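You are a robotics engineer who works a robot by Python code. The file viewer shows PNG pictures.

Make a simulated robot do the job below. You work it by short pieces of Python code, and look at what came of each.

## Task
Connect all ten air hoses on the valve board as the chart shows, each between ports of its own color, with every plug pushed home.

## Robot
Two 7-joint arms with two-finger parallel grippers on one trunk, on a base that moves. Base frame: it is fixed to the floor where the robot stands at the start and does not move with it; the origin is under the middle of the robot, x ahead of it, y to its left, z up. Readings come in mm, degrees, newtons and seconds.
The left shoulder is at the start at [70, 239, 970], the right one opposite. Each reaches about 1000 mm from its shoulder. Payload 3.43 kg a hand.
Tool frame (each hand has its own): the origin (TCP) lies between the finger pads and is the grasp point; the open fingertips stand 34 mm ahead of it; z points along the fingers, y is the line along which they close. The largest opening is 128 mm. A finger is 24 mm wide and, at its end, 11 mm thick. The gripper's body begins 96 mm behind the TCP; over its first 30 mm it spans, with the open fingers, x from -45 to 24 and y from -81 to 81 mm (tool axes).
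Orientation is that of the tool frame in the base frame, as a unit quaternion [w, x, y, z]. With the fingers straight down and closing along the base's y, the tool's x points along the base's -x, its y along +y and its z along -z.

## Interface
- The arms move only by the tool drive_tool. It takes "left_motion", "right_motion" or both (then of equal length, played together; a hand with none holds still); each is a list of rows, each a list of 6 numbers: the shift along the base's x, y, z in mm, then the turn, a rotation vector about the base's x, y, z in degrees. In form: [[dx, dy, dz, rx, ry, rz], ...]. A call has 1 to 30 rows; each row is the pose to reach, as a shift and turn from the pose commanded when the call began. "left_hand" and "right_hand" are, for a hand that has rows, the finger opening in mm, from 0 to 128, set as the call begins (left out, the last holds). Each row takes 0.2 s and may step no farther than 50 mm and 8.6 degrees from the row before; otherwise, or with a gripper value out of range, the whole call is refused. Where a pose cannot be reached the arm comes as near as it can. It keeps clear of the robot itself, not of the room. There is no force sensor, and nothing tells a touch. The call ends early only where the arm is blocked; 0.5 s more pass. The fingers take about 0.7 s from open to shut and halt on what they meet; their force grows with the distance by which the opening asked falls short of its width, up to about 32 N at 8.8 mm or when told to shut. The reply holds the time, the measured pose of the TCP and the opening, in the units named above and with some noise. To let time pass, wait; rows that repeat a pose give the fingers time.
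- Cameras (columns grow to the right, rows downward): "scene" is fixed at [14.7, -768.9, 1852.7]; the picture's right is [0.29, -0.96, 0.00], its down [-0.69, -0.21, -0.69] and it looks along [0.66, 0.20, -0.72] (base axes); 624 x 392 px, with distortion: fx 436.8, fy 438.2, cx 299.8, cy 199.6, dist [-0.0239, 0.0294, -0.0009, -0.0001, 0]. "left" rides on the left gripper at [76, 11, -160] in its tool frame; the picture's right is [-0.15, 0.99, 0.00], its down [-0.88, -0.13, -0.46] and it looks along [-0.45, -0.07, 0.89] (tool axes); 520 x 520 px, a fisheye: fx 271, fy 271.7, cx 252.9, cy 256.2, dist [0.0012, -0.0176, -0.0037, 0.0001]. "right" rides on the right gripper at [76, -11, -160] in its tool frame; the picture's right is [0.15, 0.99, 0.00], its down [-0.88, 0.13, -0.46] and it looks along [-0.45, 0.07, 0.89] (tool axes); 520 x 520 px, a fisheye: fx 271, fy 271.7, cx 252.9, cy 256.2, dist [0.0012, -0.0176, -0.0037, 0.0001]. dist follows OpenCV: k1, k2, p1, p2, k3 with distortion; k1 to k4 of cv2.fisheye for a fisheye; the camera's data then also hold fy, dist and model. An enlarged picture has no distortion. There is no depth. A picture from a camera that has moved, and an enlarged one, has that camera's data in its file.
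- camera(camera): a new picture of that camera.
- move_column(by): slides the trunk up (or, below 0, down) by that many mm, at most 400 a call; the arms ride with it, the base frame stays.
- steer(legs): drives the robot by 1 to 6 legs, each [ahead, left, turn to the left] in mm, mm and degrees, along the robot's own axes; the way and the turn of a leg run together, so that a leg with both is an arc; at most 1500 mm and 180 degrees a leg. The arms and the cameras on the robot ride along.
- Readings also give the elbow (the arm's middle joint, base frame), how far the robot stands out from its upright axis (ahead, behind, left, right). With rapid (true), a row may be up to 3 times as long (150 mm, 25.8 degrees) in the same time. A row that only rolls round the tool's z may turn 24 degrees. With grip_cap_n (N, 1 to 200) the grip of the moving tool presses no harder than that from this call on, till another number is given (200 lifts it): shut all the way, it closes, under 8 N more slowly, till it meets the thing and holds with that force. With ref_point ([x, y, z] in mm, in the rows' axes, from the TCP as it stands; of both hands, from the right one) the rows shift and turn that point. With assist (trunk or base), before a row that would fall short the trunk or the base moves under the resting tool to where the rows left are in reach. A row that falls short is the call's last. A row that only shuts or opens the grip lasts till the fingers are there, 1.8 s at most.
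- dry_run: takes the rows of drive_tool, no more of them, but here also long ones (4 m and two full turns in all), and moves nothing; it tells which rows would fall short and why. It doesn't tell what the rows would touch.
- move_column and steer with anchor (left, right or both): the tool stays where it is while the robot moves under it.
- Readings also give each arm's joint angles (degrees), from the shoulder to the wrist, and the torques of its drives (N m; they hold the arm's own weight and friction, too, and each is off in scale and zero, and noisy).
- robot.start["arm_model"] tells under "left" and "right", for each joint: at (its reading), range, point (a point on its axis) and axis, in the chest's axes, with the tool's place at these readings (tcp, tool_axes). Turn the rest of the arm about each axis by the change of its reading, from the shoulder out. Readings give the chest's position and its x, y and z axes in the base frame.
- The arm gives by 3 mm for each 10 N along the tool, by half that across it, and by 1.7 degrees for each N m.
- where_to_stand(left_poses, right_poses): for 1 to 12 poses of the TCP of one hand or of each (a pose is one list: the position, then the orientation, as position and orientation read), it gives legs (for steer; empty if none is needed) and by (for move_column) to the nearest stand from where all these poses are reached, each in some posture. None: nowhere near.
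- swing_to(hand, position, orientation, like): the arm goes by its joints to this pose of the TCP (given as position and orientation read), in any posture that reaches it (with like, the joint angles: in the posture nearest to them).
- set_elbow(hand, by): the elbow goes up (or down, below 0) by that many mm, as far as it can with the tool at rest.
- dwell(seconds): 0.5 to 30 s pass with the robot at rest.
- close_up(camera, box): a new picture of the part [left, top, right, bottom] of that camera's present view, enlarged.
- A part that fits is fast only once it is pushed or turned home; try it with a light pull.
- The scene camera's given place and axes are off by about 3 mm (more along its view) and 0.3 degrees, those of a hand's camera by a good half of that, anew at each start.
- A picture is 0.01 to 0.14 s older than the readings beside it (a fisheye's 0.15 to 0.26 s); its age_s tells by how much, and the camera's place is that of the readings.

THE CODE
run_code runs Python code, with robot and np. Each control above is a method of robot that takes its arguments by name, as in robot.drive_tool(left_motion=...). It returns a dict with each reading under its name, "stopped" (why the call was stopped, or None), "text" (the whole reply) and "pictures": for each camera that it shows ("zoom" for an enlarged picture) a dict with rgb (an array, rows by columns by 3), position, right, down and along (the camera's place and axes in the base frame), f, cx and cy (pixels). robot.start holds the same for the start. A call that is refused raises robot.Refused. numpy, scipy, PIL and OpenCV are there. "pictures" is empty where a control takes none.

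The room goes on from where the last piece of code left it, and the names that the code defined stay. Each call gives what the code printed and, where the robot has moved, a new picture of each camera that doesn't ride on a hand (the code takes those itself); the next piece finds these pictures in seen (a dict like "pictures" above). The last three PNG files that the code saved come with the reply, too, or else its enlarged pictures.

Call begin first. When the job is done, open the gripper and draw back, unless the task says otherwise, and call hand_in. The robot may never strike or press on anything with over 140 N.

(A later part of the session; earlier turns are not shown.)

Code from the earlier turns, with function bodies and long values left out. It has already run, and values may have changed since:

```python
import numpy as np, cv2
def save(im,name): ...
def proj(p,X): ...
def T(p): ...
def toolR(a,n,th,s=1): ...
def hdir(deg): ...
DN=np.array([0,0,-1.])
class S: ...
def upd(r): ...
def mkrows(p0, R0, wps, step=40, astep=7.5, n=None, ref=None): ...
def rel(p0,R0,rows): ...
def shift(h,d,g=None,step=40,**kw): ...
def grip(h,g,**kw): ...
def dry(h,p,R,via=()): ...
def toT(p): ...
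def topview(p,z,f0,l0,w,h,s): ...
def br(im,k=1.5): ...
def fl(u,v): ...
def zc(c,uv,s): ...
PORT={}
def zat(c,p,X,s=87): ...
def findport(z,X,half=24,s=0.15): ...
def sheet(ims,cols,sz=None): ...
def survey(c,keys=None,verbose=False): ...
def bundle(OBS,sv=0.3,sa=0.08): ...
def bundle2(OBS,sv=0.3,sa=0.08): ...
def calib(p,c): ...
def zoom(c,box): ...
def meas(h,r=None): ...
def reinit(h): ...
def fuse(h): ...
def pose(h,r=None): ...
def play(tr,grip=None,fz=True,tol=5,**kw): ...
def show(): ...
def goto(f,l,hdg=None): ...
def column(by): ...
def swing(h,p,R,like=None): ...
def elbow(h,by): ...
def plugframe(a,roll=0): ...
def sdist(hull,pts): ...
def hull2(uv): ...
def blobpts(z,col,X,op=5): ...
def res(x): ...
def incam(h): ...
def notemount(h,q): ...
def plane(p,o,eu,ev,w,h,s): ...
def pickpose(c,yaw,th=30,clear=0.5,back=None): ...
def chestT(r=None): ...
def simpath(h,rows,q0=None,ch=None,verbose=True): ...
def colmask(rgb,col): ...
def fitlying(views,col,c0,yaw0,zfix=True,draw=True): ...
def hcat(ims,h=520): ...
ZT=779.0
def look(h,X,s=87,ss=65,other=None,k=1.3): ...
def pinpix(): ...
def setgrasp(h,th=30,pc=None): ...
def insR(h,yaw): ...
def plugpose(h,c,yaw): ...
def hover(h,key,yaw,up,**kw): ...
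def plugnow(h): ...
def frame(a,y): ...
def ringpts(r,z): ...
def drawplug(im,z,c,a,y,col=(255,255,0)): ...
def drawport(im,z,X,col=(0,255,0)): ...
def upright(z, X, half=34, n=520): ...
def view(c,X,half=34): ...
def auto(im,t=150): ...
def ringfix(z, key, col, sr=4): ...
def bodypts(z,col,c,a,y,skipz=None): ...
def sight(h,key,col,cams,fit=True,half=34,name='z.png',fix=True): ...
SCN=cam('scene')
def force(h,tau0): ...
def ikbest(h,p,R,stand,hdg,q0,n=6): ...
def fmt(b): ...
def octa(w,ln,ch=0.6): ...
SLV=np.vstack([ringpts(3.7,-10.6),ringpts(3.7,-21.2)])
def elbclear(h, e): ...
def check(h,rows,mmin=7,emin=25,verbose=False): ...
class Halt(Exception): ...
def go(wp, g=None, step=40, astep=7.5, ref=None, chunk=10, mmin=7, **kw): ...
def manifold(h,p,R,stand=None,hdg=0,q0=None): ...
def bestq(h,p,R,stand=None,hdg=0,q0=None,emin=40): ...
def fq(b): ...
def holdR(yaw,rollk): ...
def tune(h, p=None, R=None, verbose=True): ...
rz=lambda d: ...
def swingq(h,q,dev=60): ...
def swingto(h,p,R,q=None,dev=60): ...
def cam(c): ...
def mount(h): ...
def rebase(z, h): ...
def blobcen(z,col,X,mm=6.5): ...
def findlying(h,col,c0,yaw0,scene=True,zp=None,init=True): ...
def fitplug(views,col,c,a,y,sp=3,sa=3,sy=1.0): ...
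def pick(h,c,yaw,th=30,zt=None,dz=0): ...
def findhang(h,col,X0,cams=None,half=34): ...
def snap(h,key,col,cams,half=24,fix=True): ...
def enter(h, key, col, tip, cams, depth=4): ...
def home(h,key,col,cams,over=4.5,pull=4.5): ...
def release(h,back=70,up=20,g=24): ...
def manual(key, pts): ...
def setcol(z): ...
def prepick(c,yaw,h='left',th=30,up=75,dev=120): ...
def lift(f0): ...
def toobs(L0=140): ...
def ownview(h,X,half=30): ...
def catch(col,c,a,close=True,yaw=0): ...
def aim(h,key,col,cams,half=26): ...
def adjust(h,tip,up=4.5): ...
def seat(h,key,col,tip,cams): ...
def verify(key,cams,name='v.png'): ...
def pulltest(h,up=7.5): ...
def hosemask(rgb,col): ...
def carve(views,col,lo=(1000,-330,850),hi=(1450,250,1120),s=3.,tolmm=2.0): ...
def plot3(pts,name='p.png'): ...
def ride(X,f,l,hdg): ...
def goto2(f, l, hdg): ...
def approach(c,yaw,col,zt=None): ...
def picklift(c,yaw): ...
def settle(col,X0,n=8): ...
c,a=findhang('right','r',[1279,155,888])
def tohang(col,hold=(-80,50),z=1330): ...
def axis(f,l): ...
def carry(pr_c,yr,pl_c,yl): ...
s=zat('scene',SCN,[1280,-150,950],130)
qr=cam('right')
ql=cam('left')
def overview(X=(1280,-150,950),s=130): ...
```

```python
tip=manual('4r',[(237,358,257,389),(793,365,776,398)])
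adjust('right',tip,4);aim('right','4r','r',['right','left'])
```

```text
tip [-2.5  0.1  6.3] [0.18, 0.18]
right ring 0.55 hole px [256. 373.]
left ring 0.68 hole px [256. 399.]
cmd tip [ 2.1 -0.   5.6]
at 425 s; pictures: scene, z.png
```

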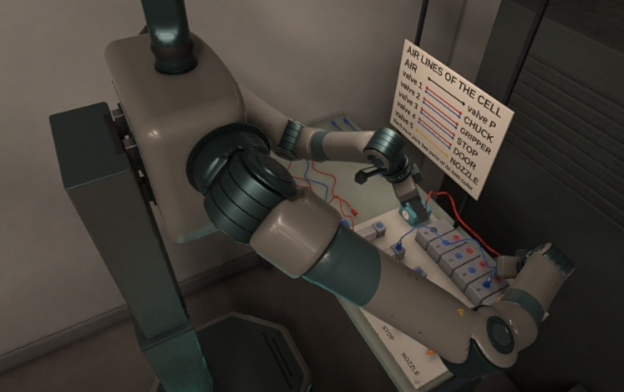

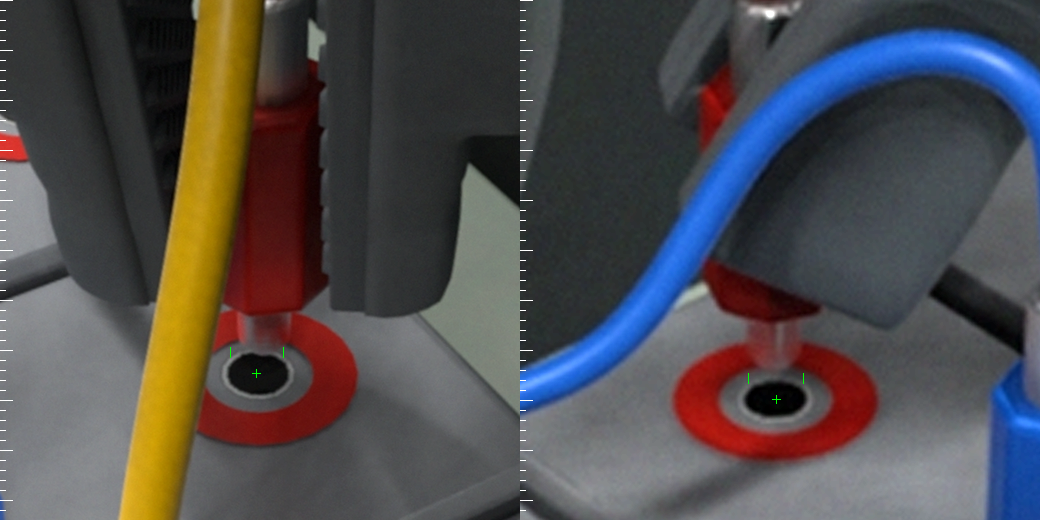

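```python
home.__defaults__=(4.5,6.5)
tip=manual('4r',[(265,357,257,373),(774,373,776,399)])
seat('right','4r','r',tip,['right','left'])
```

```text
tip [ 0.7 -0.4  3.2] [0.05, 0.05]
enter: meas-cmd [-0.6  0.3  0.1] force [-2.1  0.3 -2.1]
push: meas-cmd [0.2 0.7 3.4] force [ 0.1  1.  -7.5] gap 12.4
pull: meas-cmd [ 0.3  1.  -6.8] moved [0.1 0.4 0.2] force [-5.9 -1.  10.8]
face in tool [ 6.1  0.4 43.5] expected [ 3.8  0.  42.8]
at 431 s; pictures: scene, e.png, z.png
```

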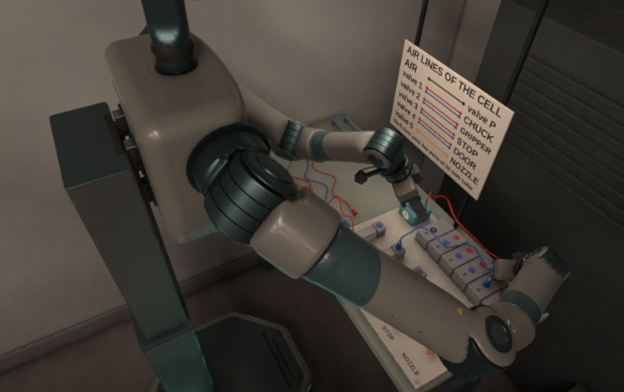

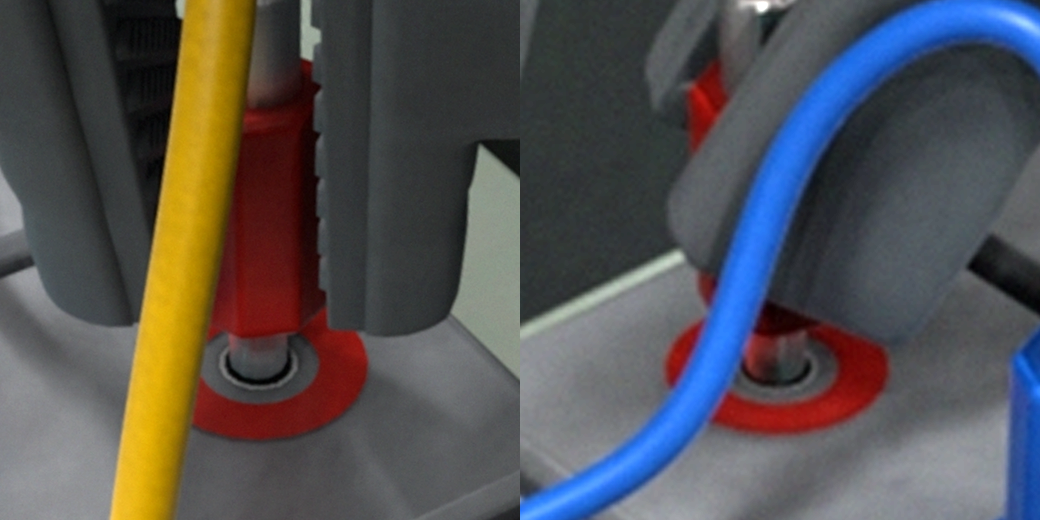

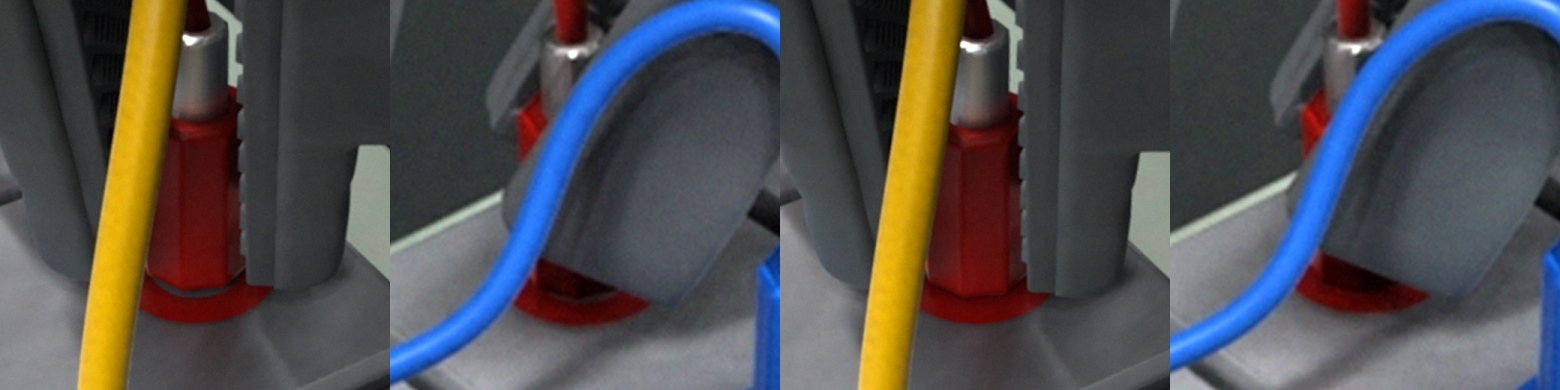

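```python
def repush(h,d=6):
    p,R=pose(h);m0=meas(h)[0];go({h:[(p+[0,0,-d],R)]},step=3,fz=False,tol=14)
    print('push2: moved',meas(h)[0]-m0,'force',force(h,S.tau0));go({h:[(p,R)]},step=3,fz=False,tol=14)
repush('right',6.5)
home.__defaults__=(6.0,6.0)
release('right',back=60,up=70,g=22);verify('4r',['right','left']);show()
overview()
```

```text
push2: moved [-1.9 -0.4 -1.3] force [ -0.2   0.1 -10.9]
left [1181.9   -1.3 1033.4] z [0.47, -0.19, -0.86] gap 11.5 q [  40.   -0.  -61.  106.   15. -101.   46.] elb [ 979.  336. 1088.]
right [1324.  -232.4 1003.5] z [0.29, 0.41, -0.87] gap 22.3 q [ 53.  52. -59.  80.  86. -61. -37.] elb [ 930. -431. 1248.]
t 436.6 chest [ 628.7  124.8 1405.7] hd -45.3
at 437 s; pictures: scene, v.png, s.png
```

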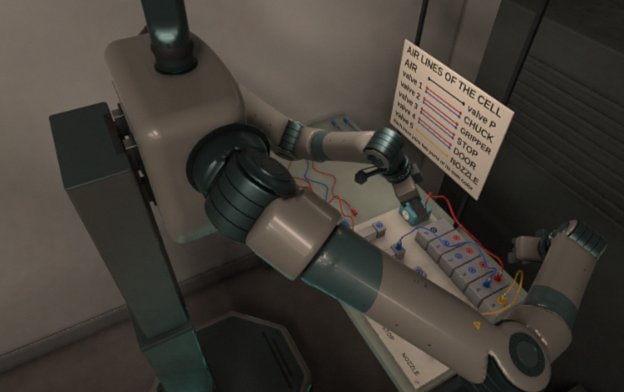

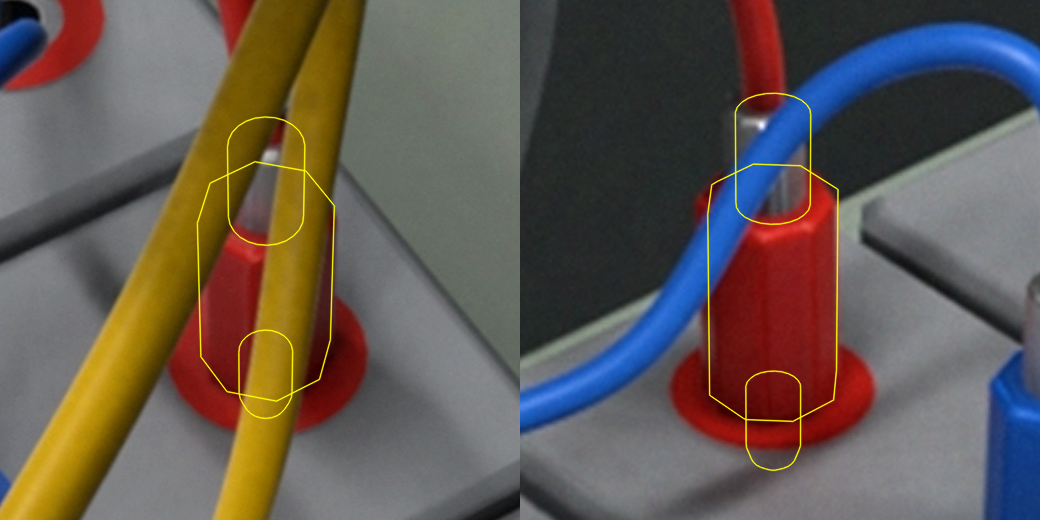

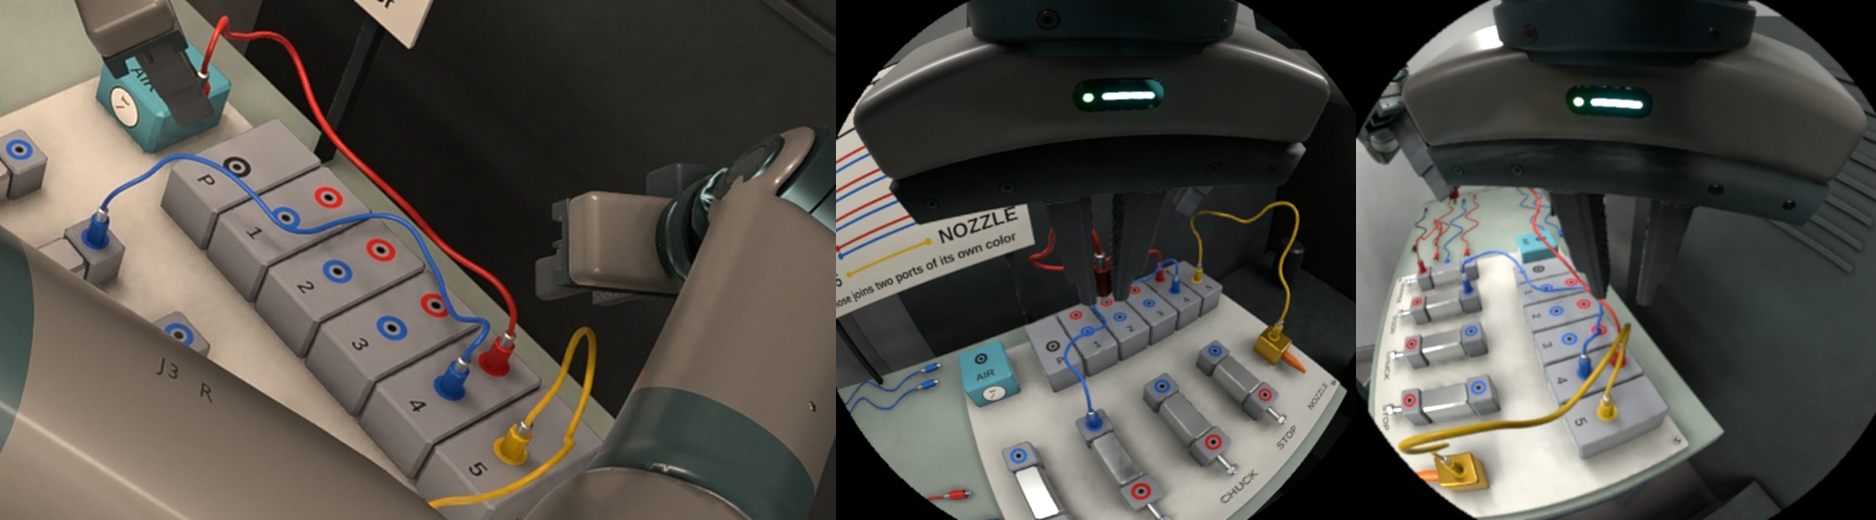

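```python
Rr=toolR(DN,hdir(62),45)
wp=[([1300,-250,1110],toolR(DN,hdir(55),45)),([1060,-200,1100],Rr),([1030,-150,950],Rr)]
o=simpath('right',mkrows(*pose('right'),[(np.array(p,float),R) for p,R in wp],step=80,astep=20))
o=simpath('left',mkrows(*pose('left'),[plugpose('left',[1190,-20,1170],-40),plugpose('left',[1100,20,1000],-40),plugpose('left',PORT['Dr']+[0,0,30],-40)],step=80,astep=20))
```

```text
True [ 51.  57. -55.  85.  92. -59. -39.] [ 906. -457. 1258.]
True [ 49.  62. -50.  90. 100. -56. -42.] [ 879. -478. 1273.]
True [ 43.  68. -50. 101. 101. -51. -39.] [ 834. -502. 1288.]
True [ 38.  75. -50. 111. 101. -46. -38.] [ 794. -520. 1312.]
True [ 33.  82. -51. 121. 100. -39. -37.] [ 758. -533. 1344.]
True [ 28.  88. -53. 129.  99. -31. -37.] [ 729. -541. 1382.]
True [ 24.  84. -56. 129.  88. -27. -32.] [ 739. -537. 1350.]
True [ 21.  80. -60. 127.  78. -24. -27.] [ 747. -530. 1314.]
True [ 18.  75. -62. 123.  69. -22. -23.] [ 751. -519. 1276.]
True [  44.   -1.  -58.  109.   22. -106.   42.] [1007.  330. 1111.]
True [  49.   -2.  -54.  111.   28. -110.   38.] [1029.  323. 1137.]
True [  55.   -2.  -52.  112.   37. -112.   37.] [1057.  322. 1176.]
True [  48.    1.  -57.  117.   33. -109.   38.] [1029.  347. 1134.]
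True [  42.    5.  -61.  121.   28. -106.   39.] [ 995.  375. 1097.]
True [  36.    9.  -66.  123.   22. -101.   39.] [ 958.  404. 1067.]
True [ 31.  12. -69. 118.  17. -91.  38.] [ 924.  427. 1046.]
True [ 26.  14. -72. 111.  12. -81.  38.] [ 893.  441. 1031.]
at 437 s; pictures: none, as the robot has not moved
```

```python
setcol(1450)
go({'right':[([1290,-260,1120],toolR(DN,hdir(55),45)),([1070,-210,1100],Rr)]});go({'right':[([1030,-160,960],Rr)]},g={'right':128})
go({'left':[plugpose('left',[1190,-30,1135],-45)]},step=25)
s0=zat('scene',SCN,[1230,-80,1000],130)
go({'left':[plugpose('left',[1110,10,1020],-40),plugpose('left',PORT['Dr']+[0,0,70],-35)]},step=25)
go({'left':[plugpose('left',PORT['Dr']+[0,0,29],-35)]},step=12);show()
overview((1200,-80,950));aim('left','Dr','r',['left','right'])
```

```text
left [1065.2   40.2  882. ] z [0.41, -0.29, -0.87] gap 11.5 q [ 22.  13. -71. 106.   6. -76.  40.] elb [ 861.  430. 1058.]
right [1031.9 -160.4  961.4] z [0.33, 0.62, -0.71] gap 128.1 q [ 16.  73. -62. 118.  73. -20. -31.] elb [ 751. -511. 1303.]
t 448.1 chest [ 628.3  124.8 1449.1] hd -45.3
left ring 0.68 hole px [256. 393.]
right ring 0.65 hole px [244. 416.]
cmd tip [-0.1 -0.1  6.9]
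at 448 s; pictures: scene, s.png, z.png
```

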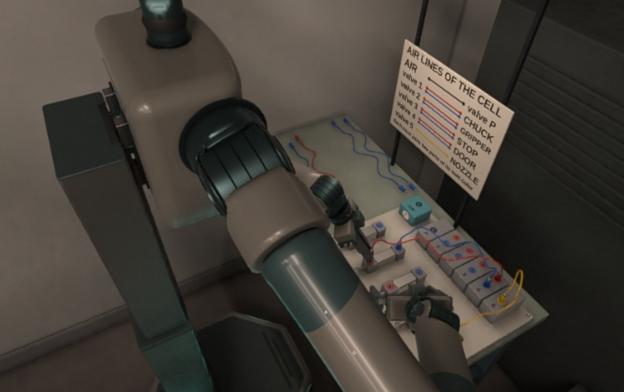

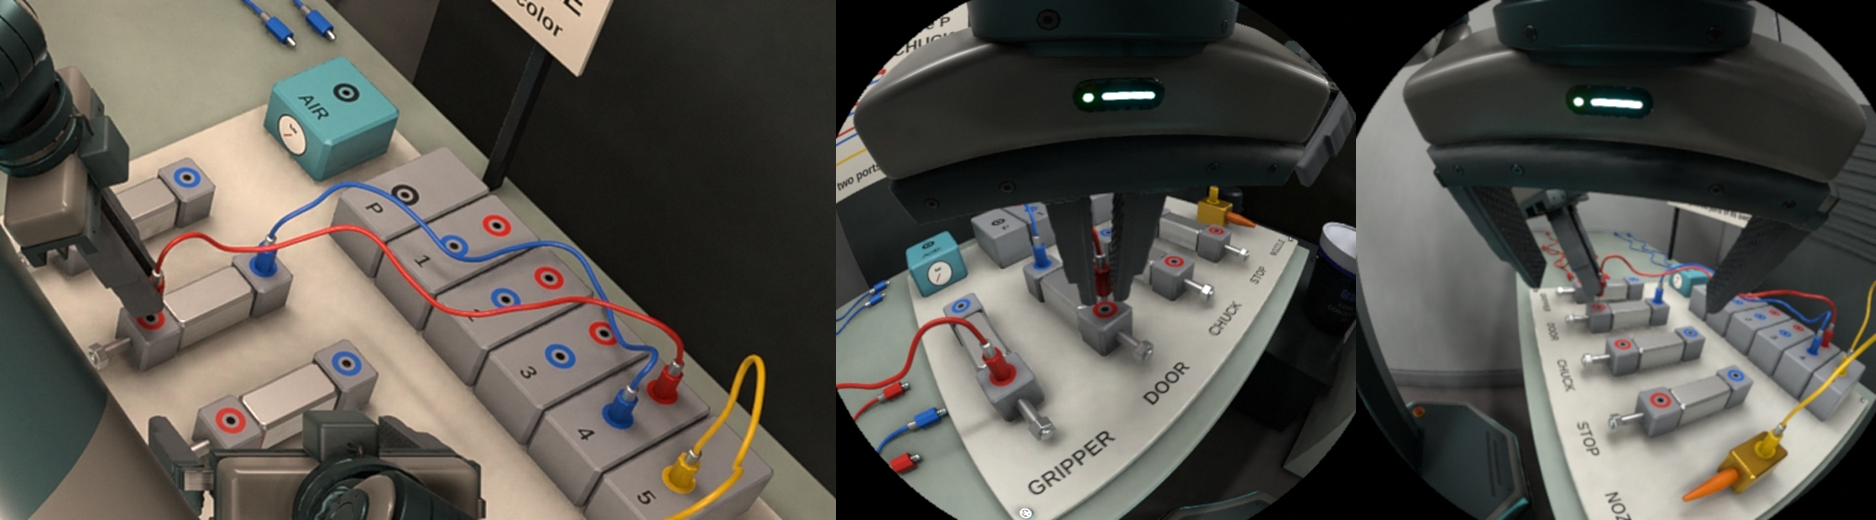

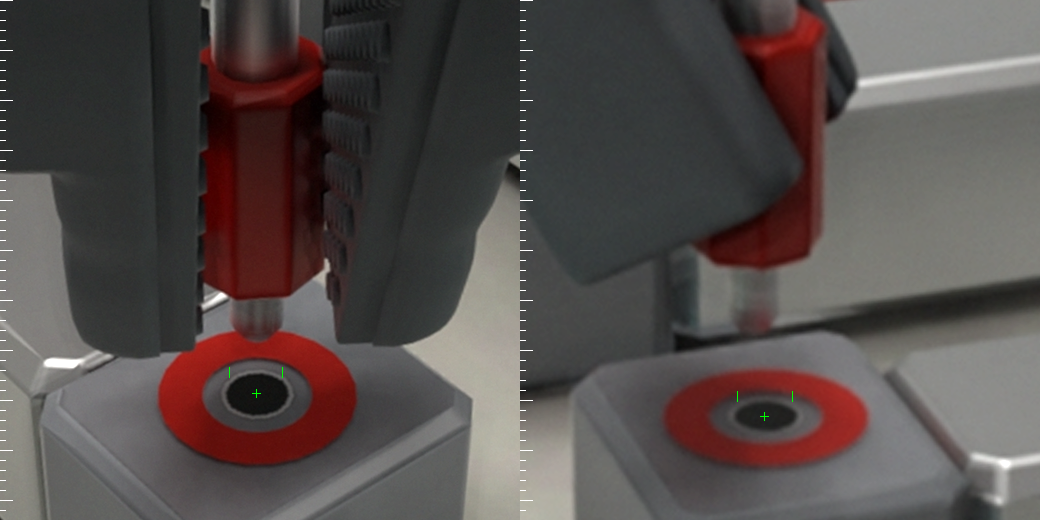

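```python
tip=manual('Dr',[(256,344,256,393),(755,337,764,416)])
seat('left','Dr','r',tip,['left','right'])
```

```text
tip [-0.8  0.8  8.9] [0.21, 0.21]
enter: meas-cmd [-0.2  0.9  1.4] force [-0.5  2.4 -3.3]
push: meas-cmd [-0.5 -0.1  7. ] force [  1.   -1.9 -15.4] gap 11.5
pull: meas-cmd [-1.2 -0.8 -4.5] moved [-0.7 -0.7  1. ] force [-4.   6.4 11.8]
face in tool [ 0.6  1.7 42.1] expected [ 0.4  0.  42.4]
at 454 s; pictures: scene, e.png, z.png
```

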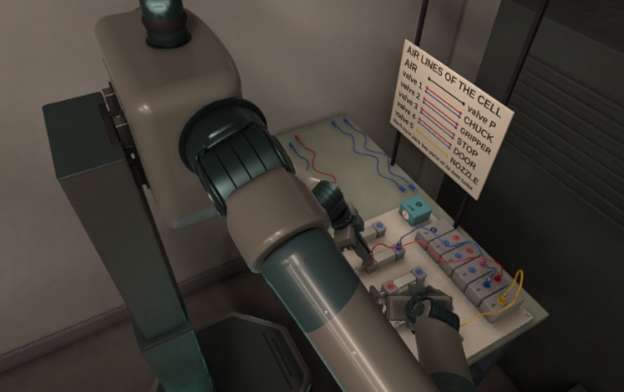

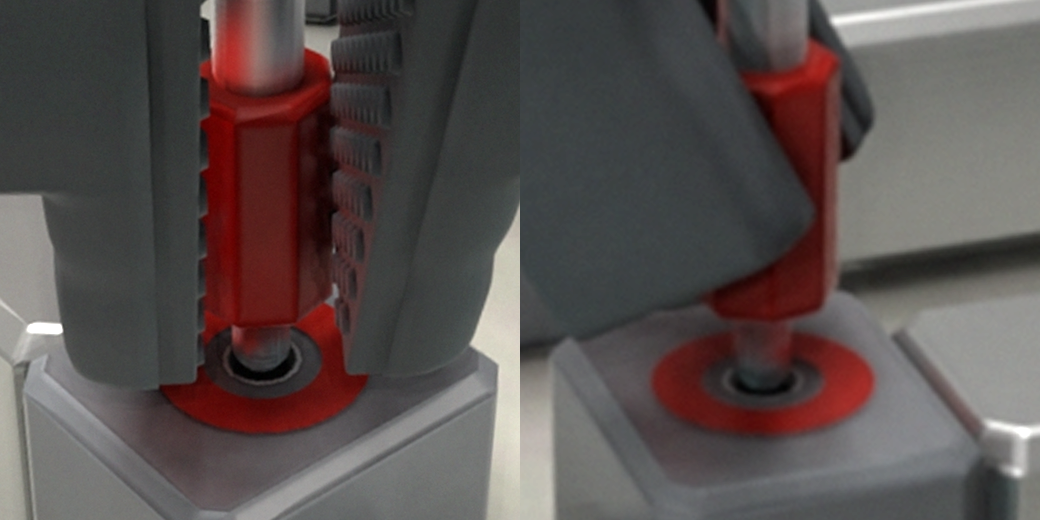

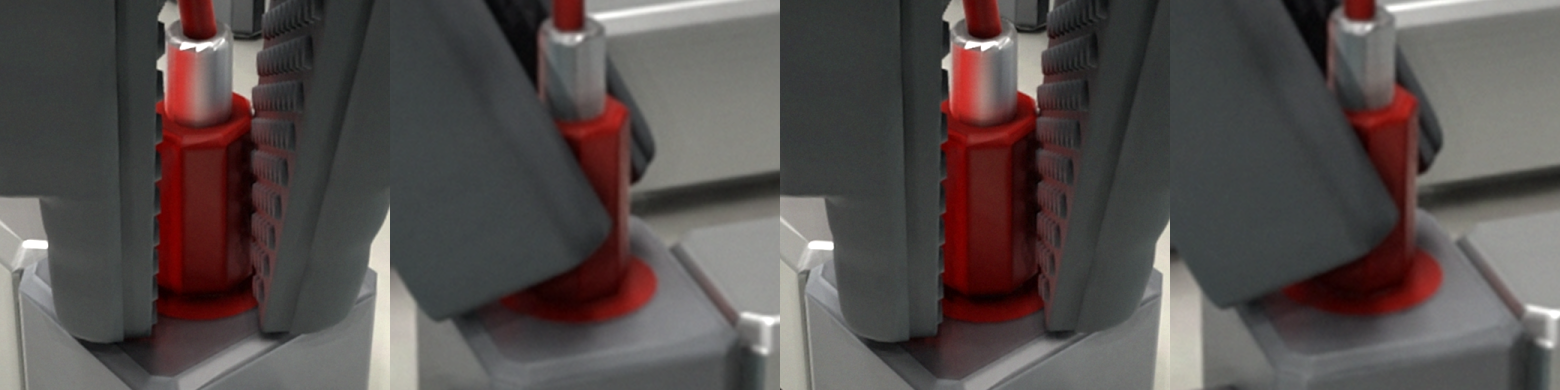

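```python
release('left',back=70,up=50);verify('Dr',['left','right'])
go({'right':[([1060,-230,1060],toolR(DN,hdir(20),40))],'left':[([1200,100,1060],toolR(DN,hdir(-60),25))]},g={'left':128},mmin=5);show()
def map3(X=(1260,-80,880),cams=('left','right','scene'),cols='rb'):
    X=np.array(X,float);vs=[]
    for c in cams:
        vs.append(zat('scene',SCN,X,120) if c=='scene' else zat(c,cam(c),X,270))
    pts={col:carve(vs,col,lo=(1040,-300,848),hi=(1440,200,1080),s=2.5,tolmm=1.8) for col in cols}
    im=np.full((420*2,520*2,3),255,np.uint8)
    for k,p in PORT.items():
        c=(int(2*(220-p[1])),int(2*(1450-p[0])));cv2.circle(im,c,21,(120,120,120),1);cv2.putText(im,k,(c[0]+22,c[1]+4),0,0.5,(0,0,0),1)
    for col,g in pts.items():
        for p in g[np.argsort(g[:,2])]:
            t=np.clip((p[2]-850)/150,0,1);cc=tuple(int(x) for x in cv2.applyColorMap(np.uint8([[255*t]]),cv2.COLORMAP_JET)[0,0][::-1])
            c=(int(2*(220-p[1])),int(2*(1450-p[0])));cv2.circle(im,c,3,cc,-1)
    for z in range(850,1001,25):
        t=(z-850)/150;cv2.circle(im,(990,400-2*(z-850)),6,tuple(int(x) for x in cv2.applyColorMap(np.uint8([[255*t]]),cv2.COLORMAP_JET)[0,0][::-1]),-1);cv2.putText(im,str(z),(1000,404-2*(z-850)),0,0.4,(0,0,0),1)
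    save(im,'p.png');save(hcat([br(v['rgb'][::-1,::-1] if c!='scene' else v['rgb'],1.3) for v,c in zip(vs,cams)]),'s.png');return pts
pts=map3()
```

```text
left [1199.2   98.8 1059.2] z [0.21, -0.37, -0.91] gap 127.8 q [ 46.  19. -59. 106.  48. -86.   8.] elb [1003.  478. 1176.]
right [1061.  -227.6 1061.5] z [0.61, 0.22, -0.76] gap 128.1 q [ -9.  77. -27. 138.  23. -47.  49.] elb [ 701. -527. 1333.]
t 458.4 chest [ 627.8  125.9 1449.2] hd -45.3
at 458 s; pictures: scene, v.png, p.png, s.png
```

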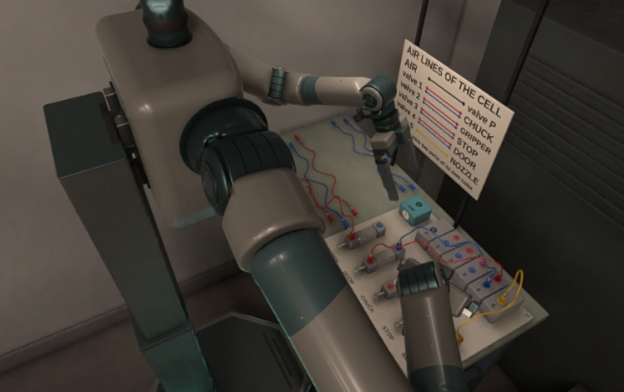

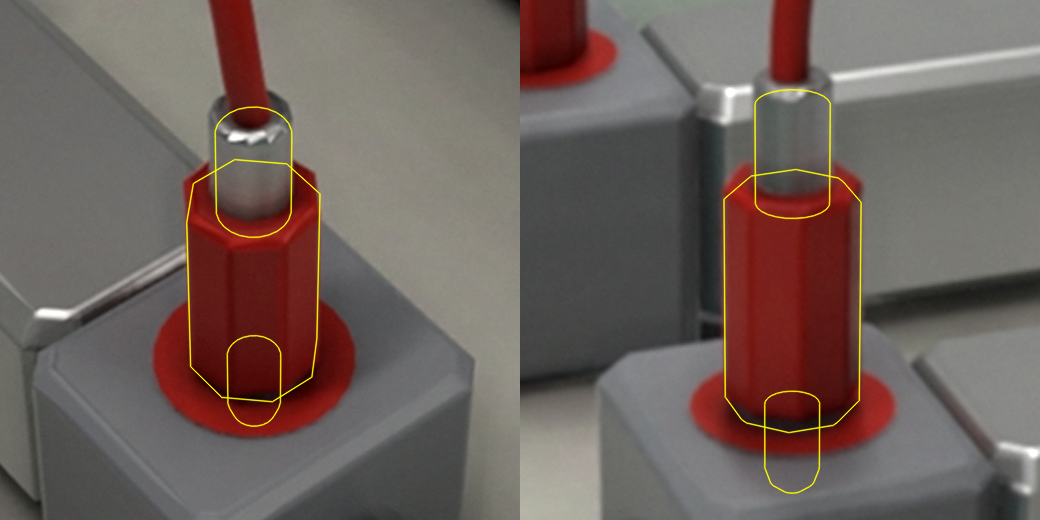

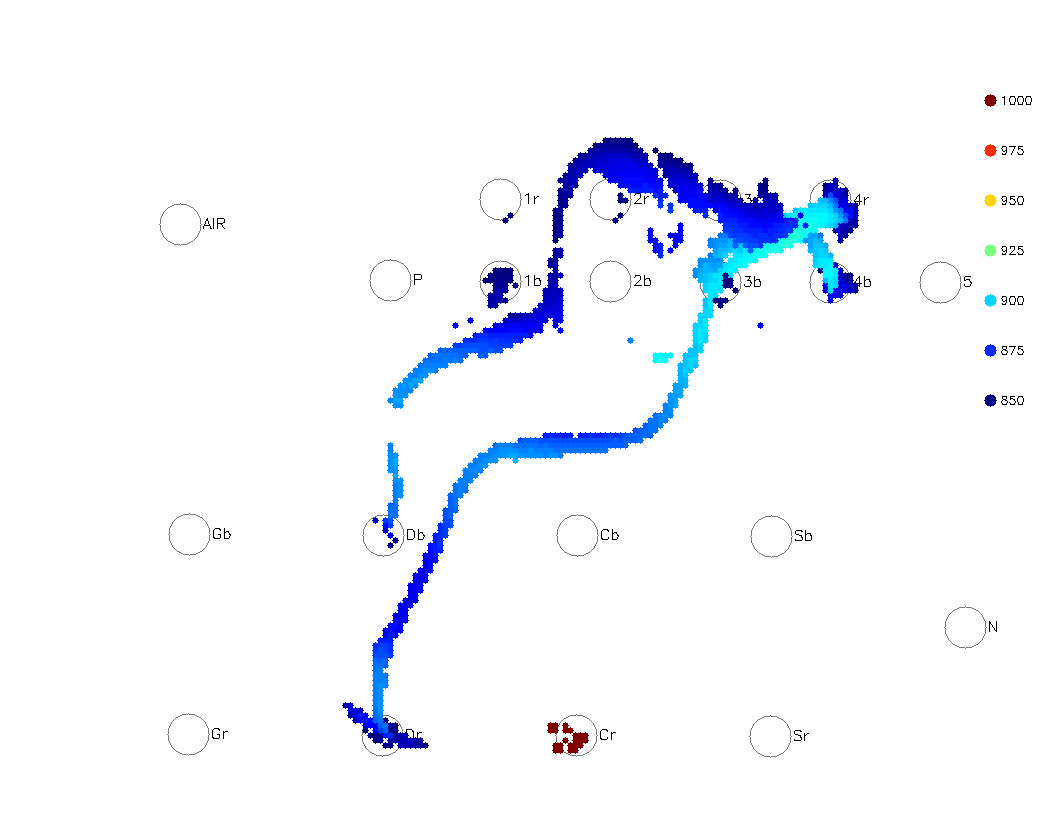

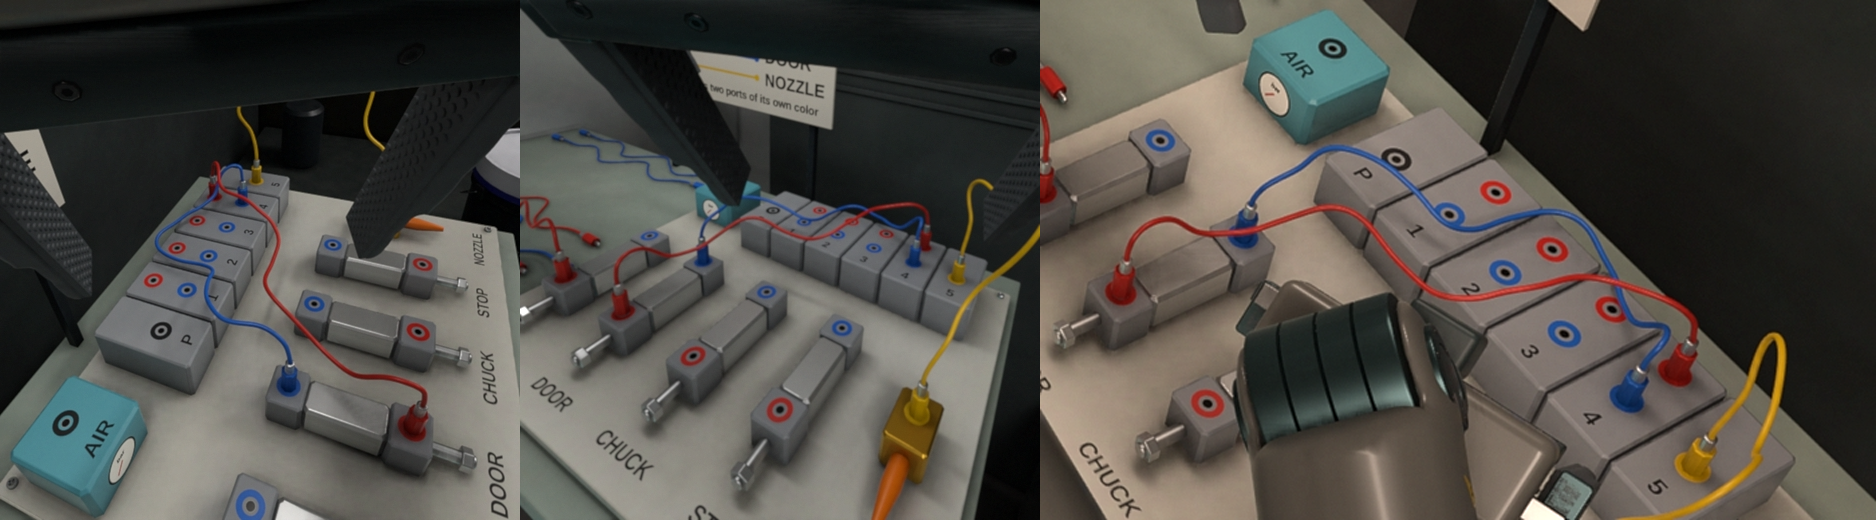

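```python
go({'right':[([1030,-160,960],toolR(DN,hdir(62),45))]},mmin=5)
setgrasp('left',30,[-2.0,0,34.0])
pl,Rl=plugpose('left',PORT['Dr']+[0,0,13.5],-35)
go({'left':[(pl-Rl[:,2]*90+[0,0,30],Rl)]},g={'left':28});go({'left':[(pl-Rl[:,2]*35,Rl)]},step=20);go({'left':[(pl,Rl)]},step=10)
c,a,y=plugnow('left');v=ownview('left',c);im=auto(v['rgb']);drawplug(im,v,c,a,y,(0,255,255))
save(hcat([im,auto(view('right',c,30)['rgb'])]),'z.png');show()
```

```text
left [1065.9   38.9  870.7] z [0.41, -0.29, -0.87] gap 28.2 q [ 22.  13. -72. 103.   6. -74.  41.] elb [ 861.  429. 1060.]
right [1030.8 -159.9  959.8] z [0.33, 0.62, -0.71] gap 128.1 q [ 18.  73. -65. 118.  73. -19. -30.] elb [ 754. -514. 1305.]
t 464.8 chest [ 627.1  125.6 1449.1] hd -45.3
at 465 s; pictures: scene, z.png
```

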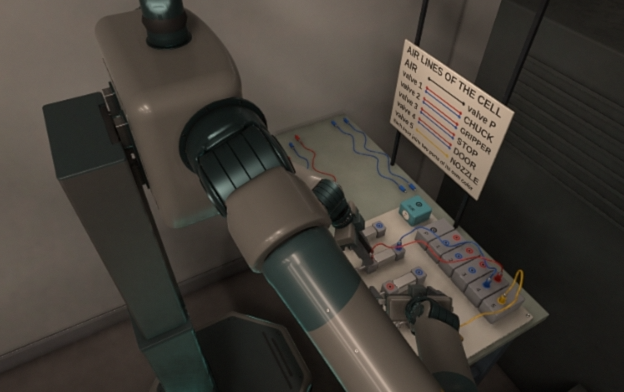

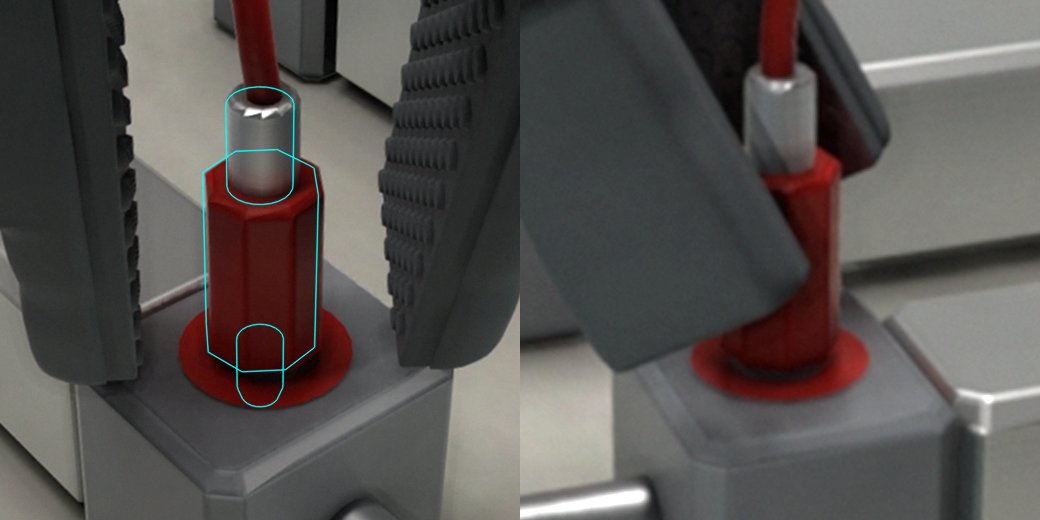

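```python
p,R=pose('left');go({'left':[(p-R[:,1]*0.5+[0,0,1],R)]},step=3,fz=False)
print(grip('left',0));S.tau0=np.array(S.r['left_joint torques']);ims=[]
for d in (5,3,2):
    go({'left':[(pose('left')[0]+[0,0,-d],R)]},step=2.5,fz=False,tol=16);upd(robot.dwell(seconds=0.5))
    print(meas('left')[0],force('left',S.tau0));ims.append(np.vstack(snap('left','Dr','r',['left','right'])))
go({'left':[(pose('left')[0]+[0,0,7.5],R)]},step=2.5,fz=False,tol=16);print(meas('left')[0],force('left',S.tau0))
save(cv2.resize(np.hstack(ims),None,fx=.75,fy=.75,interpolation=cv2.INTER_AREA),'z.png')
```

```text
11.7
[1067.    38.4  870.6] [ 2.3 -0.8 -9.4]
[1066.8   38.7  870.1] [  1.9  -1.3 -16.4]
[1066.9   38.3  869.6] [  1.2  -4.  -21. ]
[1067.2   38.1  869.8] [-1.1  0.3 -2.4]
at 471 s; pictures: scene, z.png
```

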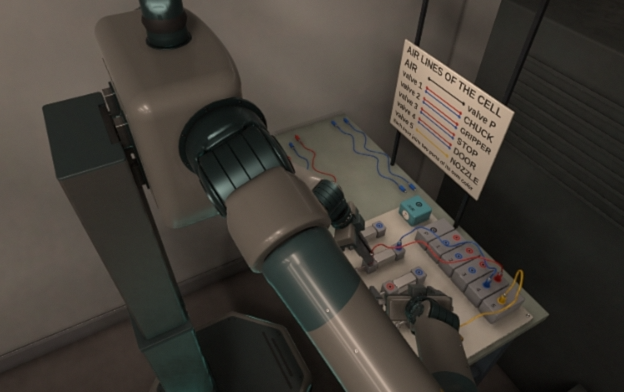

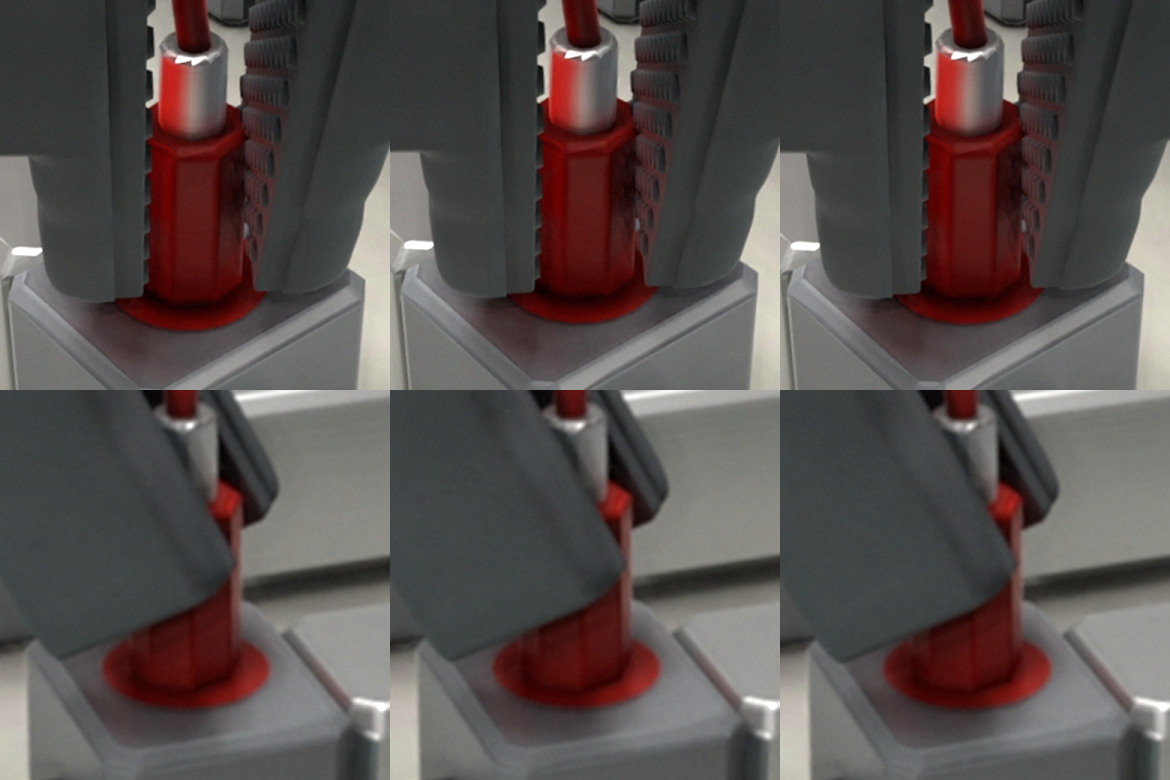

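```python
release('left',back=70,up=50)
def verifyall(keys,cn,name='v.png',cols=4):
    ims=[]
    for key in keys:
        X=PORT[key];v=view(cn,X+[0,0,16],24);v2,sc,off=ringfix(v,key,'k' if key in('AIR','P') else ('y' if key in ('5','N') else key[1]))
        v2=v2 if sc>0.2 else v;im=auto(v['rgb'],140)
        cv2.polylines(im,[(hull2(proj(v2,SLV@frame(DN,np.array([0,1.,0])).T+X+[0,0,12.3]))*8).round().astype(np.int32)],True,(255,255,0),1,cv2.LINE_AA,3)
        cv2.putText(im,f'{key} {sc:.2f}',(5,30),0,1,(255,255,255),2);ims.append(im)
    save(sheet(ims,min(cols,len(ims)),390),name)
verifyall(['Dr','Gr','Db'],'right')
```

```text
at 474 s; pictures: scene, v.png
```

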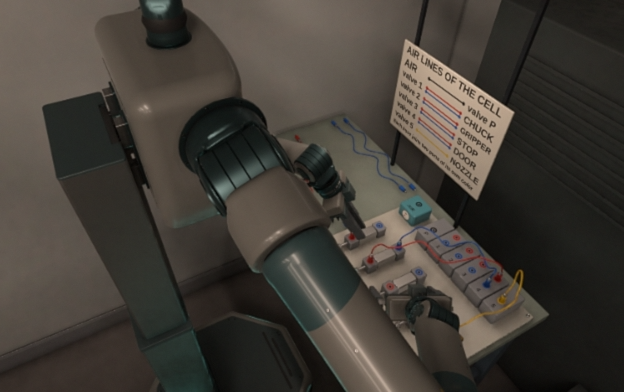

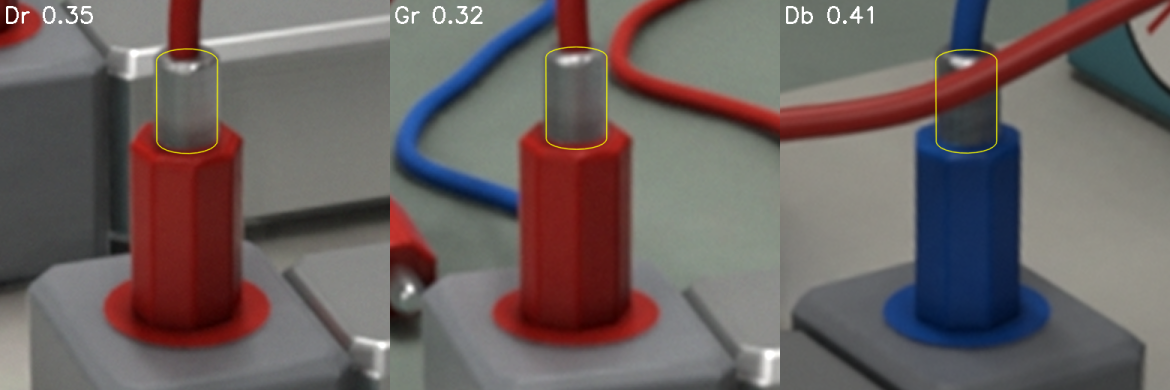

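```python
lib17=r'''
def regrip(h,key,col,yaw,other=None,g=26,pre=90):
    setgrasp(h,30,[-2.0,0,34.5]);pl,Rl=plugpose(h,PORT[key]+[0,0,12.7],yaw)
    go({h:[(pl-Rl[:,2]*pre+[0,0,30],Rl)]},g={h:g});go({h:[(pl-Rl[:,2]*35,Rl)]},step=20);go({h:[(pl,Rl)]},step=10)
    c,a,y=plugnow(h);v=ownview(h,c);im=auto(v['rgb']);drawplug(im,v,c,a,y,(0,255,255));ims=[im]
    v2,sc,off=ringfix(v,key,col);print('ring',sc,off,'lateral',off@Rl[:,1])
    if other: ims.append(auto(view(other,c,30)['rgb']))
    save(hcat(ims),'e.png');return off@Rl[:,1],sc
def press(h,key,lat,cams):
    p,R=pose(h);go({h:[(p+R[:,1]*lat+[0,0,0.7],R)]},step=3,fz=False)
    print('gap',grip(h,0));S.tau0=np.array(S.r[h+'_joint torques'])
    go({h:[(pose(h)[0]+[0,0,-8],R)]},step=2.5,fz=False,tol=16);upd(robot.dwell(seconds=0.5))
    print('press',force(h,S.tau0));save(hcat(snap(h,key,None,cams),390),'z.png')
    go({h:[(pose(h)[0]+[0,0,6],R)]},step=2.5,fz=False,tol=16)
def home(h,key,col,cams,over=6.0,pull=5.5):
    p,R=pose(h);zs=S.z3-3-9.0;cols=[]
    go({h:[(np.r_[p[:2],zs-over],R)]},step=2.5,fz=False,tol=15)
    m1=meas(h)[0];print('push: meas-cmd',m1-pose(h)[0],'force',force(h,S.tau0),'gap',S.r[h+'_finger_gap'])
    zs=0.5*(zs+m1[2])
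    go({h:[(np.r_[p[:2],zs+pull],R)]},step=3,fz=False,tol=15)
    print('pull: moved',meas(h)[0]-m1,'force',force(h,S.tau0));cols+=snap(h,key,col,cams)
    go({h:[(np.r_[p[:2],zs-7],R)]},step=3,fz=False,tol=15);upd(robot.dwell(seconds=0.5))
    print('push2: moved',meas(h)[0]-m1,'force',force(h,S.tau0));cols+=snap(h,key,col,cams)
    go({h:[(np.r_[p[:2],zs-1],R)]},step=3,fz=False,tol=15)
    pm,Rm=meas(h);print('face in tool',Rm.T@(PORT[key]-pm),'expected',S.pc[h]+12*S.pa[h])
    save(hcat(cols,390),'z.png')
def pickpose(c,yaw,th=30,clear=0.5,back=None):
    a=hdir(yaw);R=toolR(a,DN,th);t=np.radians(th)
    if back is None: back=12-24*np.sin(t)-3.2
    corner=np.array([c[0],c[1],ZT+clear])+a*back
    return corner-R@[-12,0,34],R
'''
open('lib17.py','w').write(lib17); exec(lib17)
lat,sc=regrip('left','Db','b',-55,'right')
if sc>0.2 and abs(lat)<3:
    press('left','Db',lat,['left','right']);release('left',back=70,up=50);verifyall(['Db','Dr','Gr'],'right')
```

```text
ring 0.3668582375478927 [-1.   0.3 -0.8] lateral -0.6706700573013294
gap 12.9
press [  4.5  -5.1 -17. ]
at 484 s; pictures: scene, e.png, z.png, v.png
```

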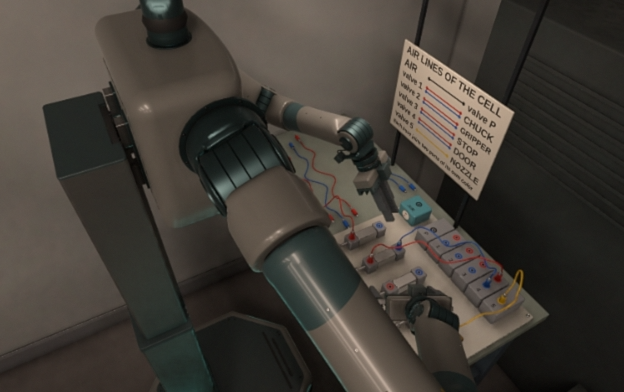

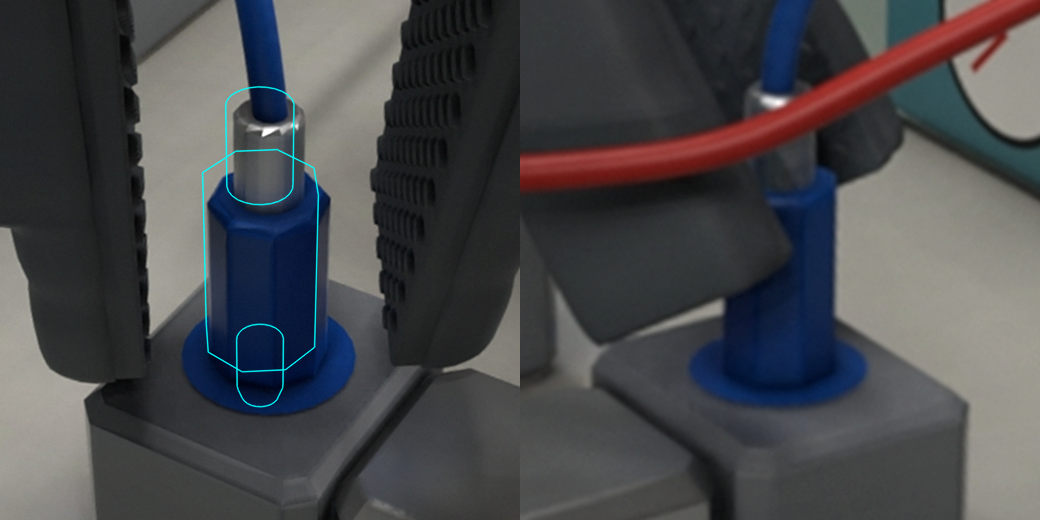

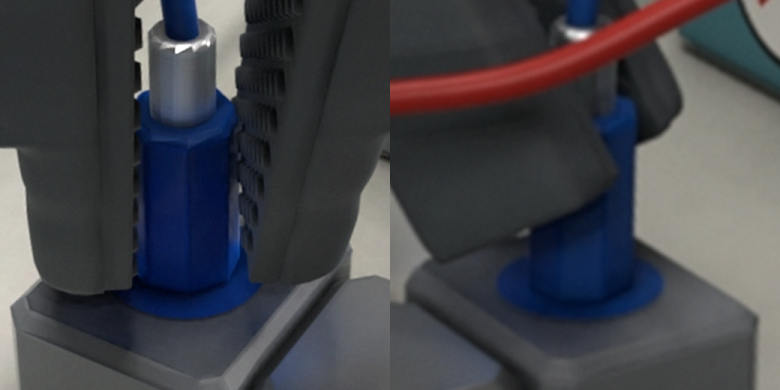

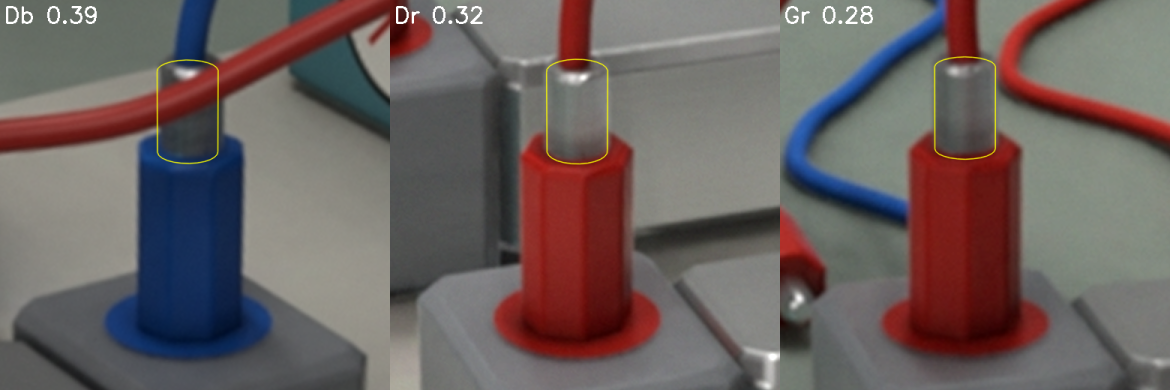

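```python
def park():
    p,R=pose('right')
    go({'right':[(np.r_[max(p[0],1090),p[1]-20,max(p[2],1090)],toolR(DN,hdir(30),55)),([1220,-200,1230],toolR(DN,hdir(5),72))]},g={'right':40},mmin=4)
park();show()
go({'left':[([1200,220,1040],toolR(DN,hdir(-60),45))]},g={'left':24})
elbow('left',-70);show()
goto2(615,190,-45.5)
c,yaw=approach([1169,236],-90,'r',1420)
```

```text
left [1151.4   72.2  980. ] z [0.29, -0.41, -0.87] gap 24.5 q [ 38.  19. -66. 108.  34. -75.  17.] elb [ 957.  477. 1130.]
right [1217.5 -200.  1228. ] z [0.95, 0.08, -0.31] gap 39.7 q [  8.  49. -15. 138.  10. -61.  44.] elb [ 762. -428. 1171.]
t 487.1 chest [ 627.6  124.7 1449.7] hd -45.3
left [1200.7  218.2 1041.2] z [0.35, -0.61, -0.71] gap 24.5 q [ 25.  34. -38. 113.  54. -64. -14.] elb [ 874.  586. 1128.]
right [1218.5 -199.  1228.6] z [0.95, 0.08, -0.31] gap 39.7 q [  8.  49. -15. 137.  10. -61.  44.] elb [ 769. -430. 1168.]
t 490.0 chest [ 627.8  126.6 1449.3] hd -45.3
base move refused left [ 866.7  648.7 1128.2]
Traceback (most recent call last):
  File "code116", line 8, in <module>
    goto2(615,190,-45.5)
    ~~~~~^^^^^^^^^^^^^^^
  File "code98", line 9, in goto2
    if elbclear(h,e)<40: print('base move refused',h,e);raise Halt()
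                                                        ^^^^^^^^^^^^
Halt
at 490 s; pictures: scene
```

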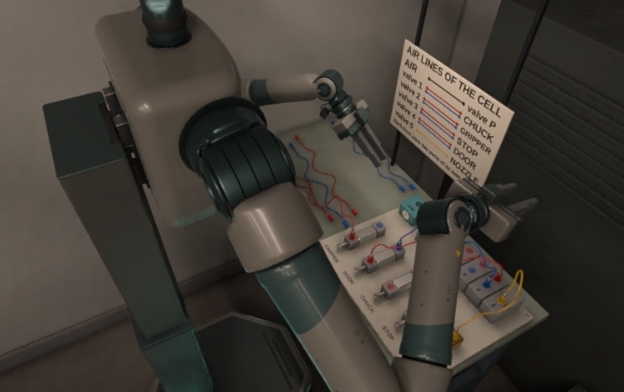

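```python
elbow('left',-70);show()
goto2(615,190,-45.5)
c,yaw=approach([1169,236],-90,'r',1420)
```

```text
left [1202.2  218.1 1040.7] z [0.35, -0.61, -0.71] gap 24.5 q [ 15.  15. -15. 112.  47. -84. -31.] elb [ 834.  472. 1058.]
right [1220.5 -199.2 1228.3] z [0.95, 0.08, -0.31] gap 39.7 q [  8.  49. -15. 137.  10. -61.  44.] elb [ 762. -433. 1169.]
t 491.4 chest [ 627.6  125.6 1449.8] hd -45.3
m=25 q=[ 15.   9.  -3.  76.  69. -90.  92.] elb=[ 832.  493. 1024.] | at plug m=25 q=[ 17.   2.   3.  61.  61. -87.  78.] elb=[ 847.  448. 1025.]
left [1168.3  276.6  848.4] z [-0.0, -0.86, -0.5] gap 24.5 q [ 16.   7.  -3.  71.  68. -87.  87.] elb [ 830.  482. 1023.]
right [1209.8 -135.8 1200.8] z [0.95, 0.08, -0.31] gap 39.7 q [  8.  49. -15. 137.  10. -61.  44.] elb [ 756. -364. 1139.]
t 499.1 chest [ 618.9  190.8 1421.7] hd -45.0
plug [1169.   238.4  785.5] -92.3
at 499 s; pictures: scene, z.png
```

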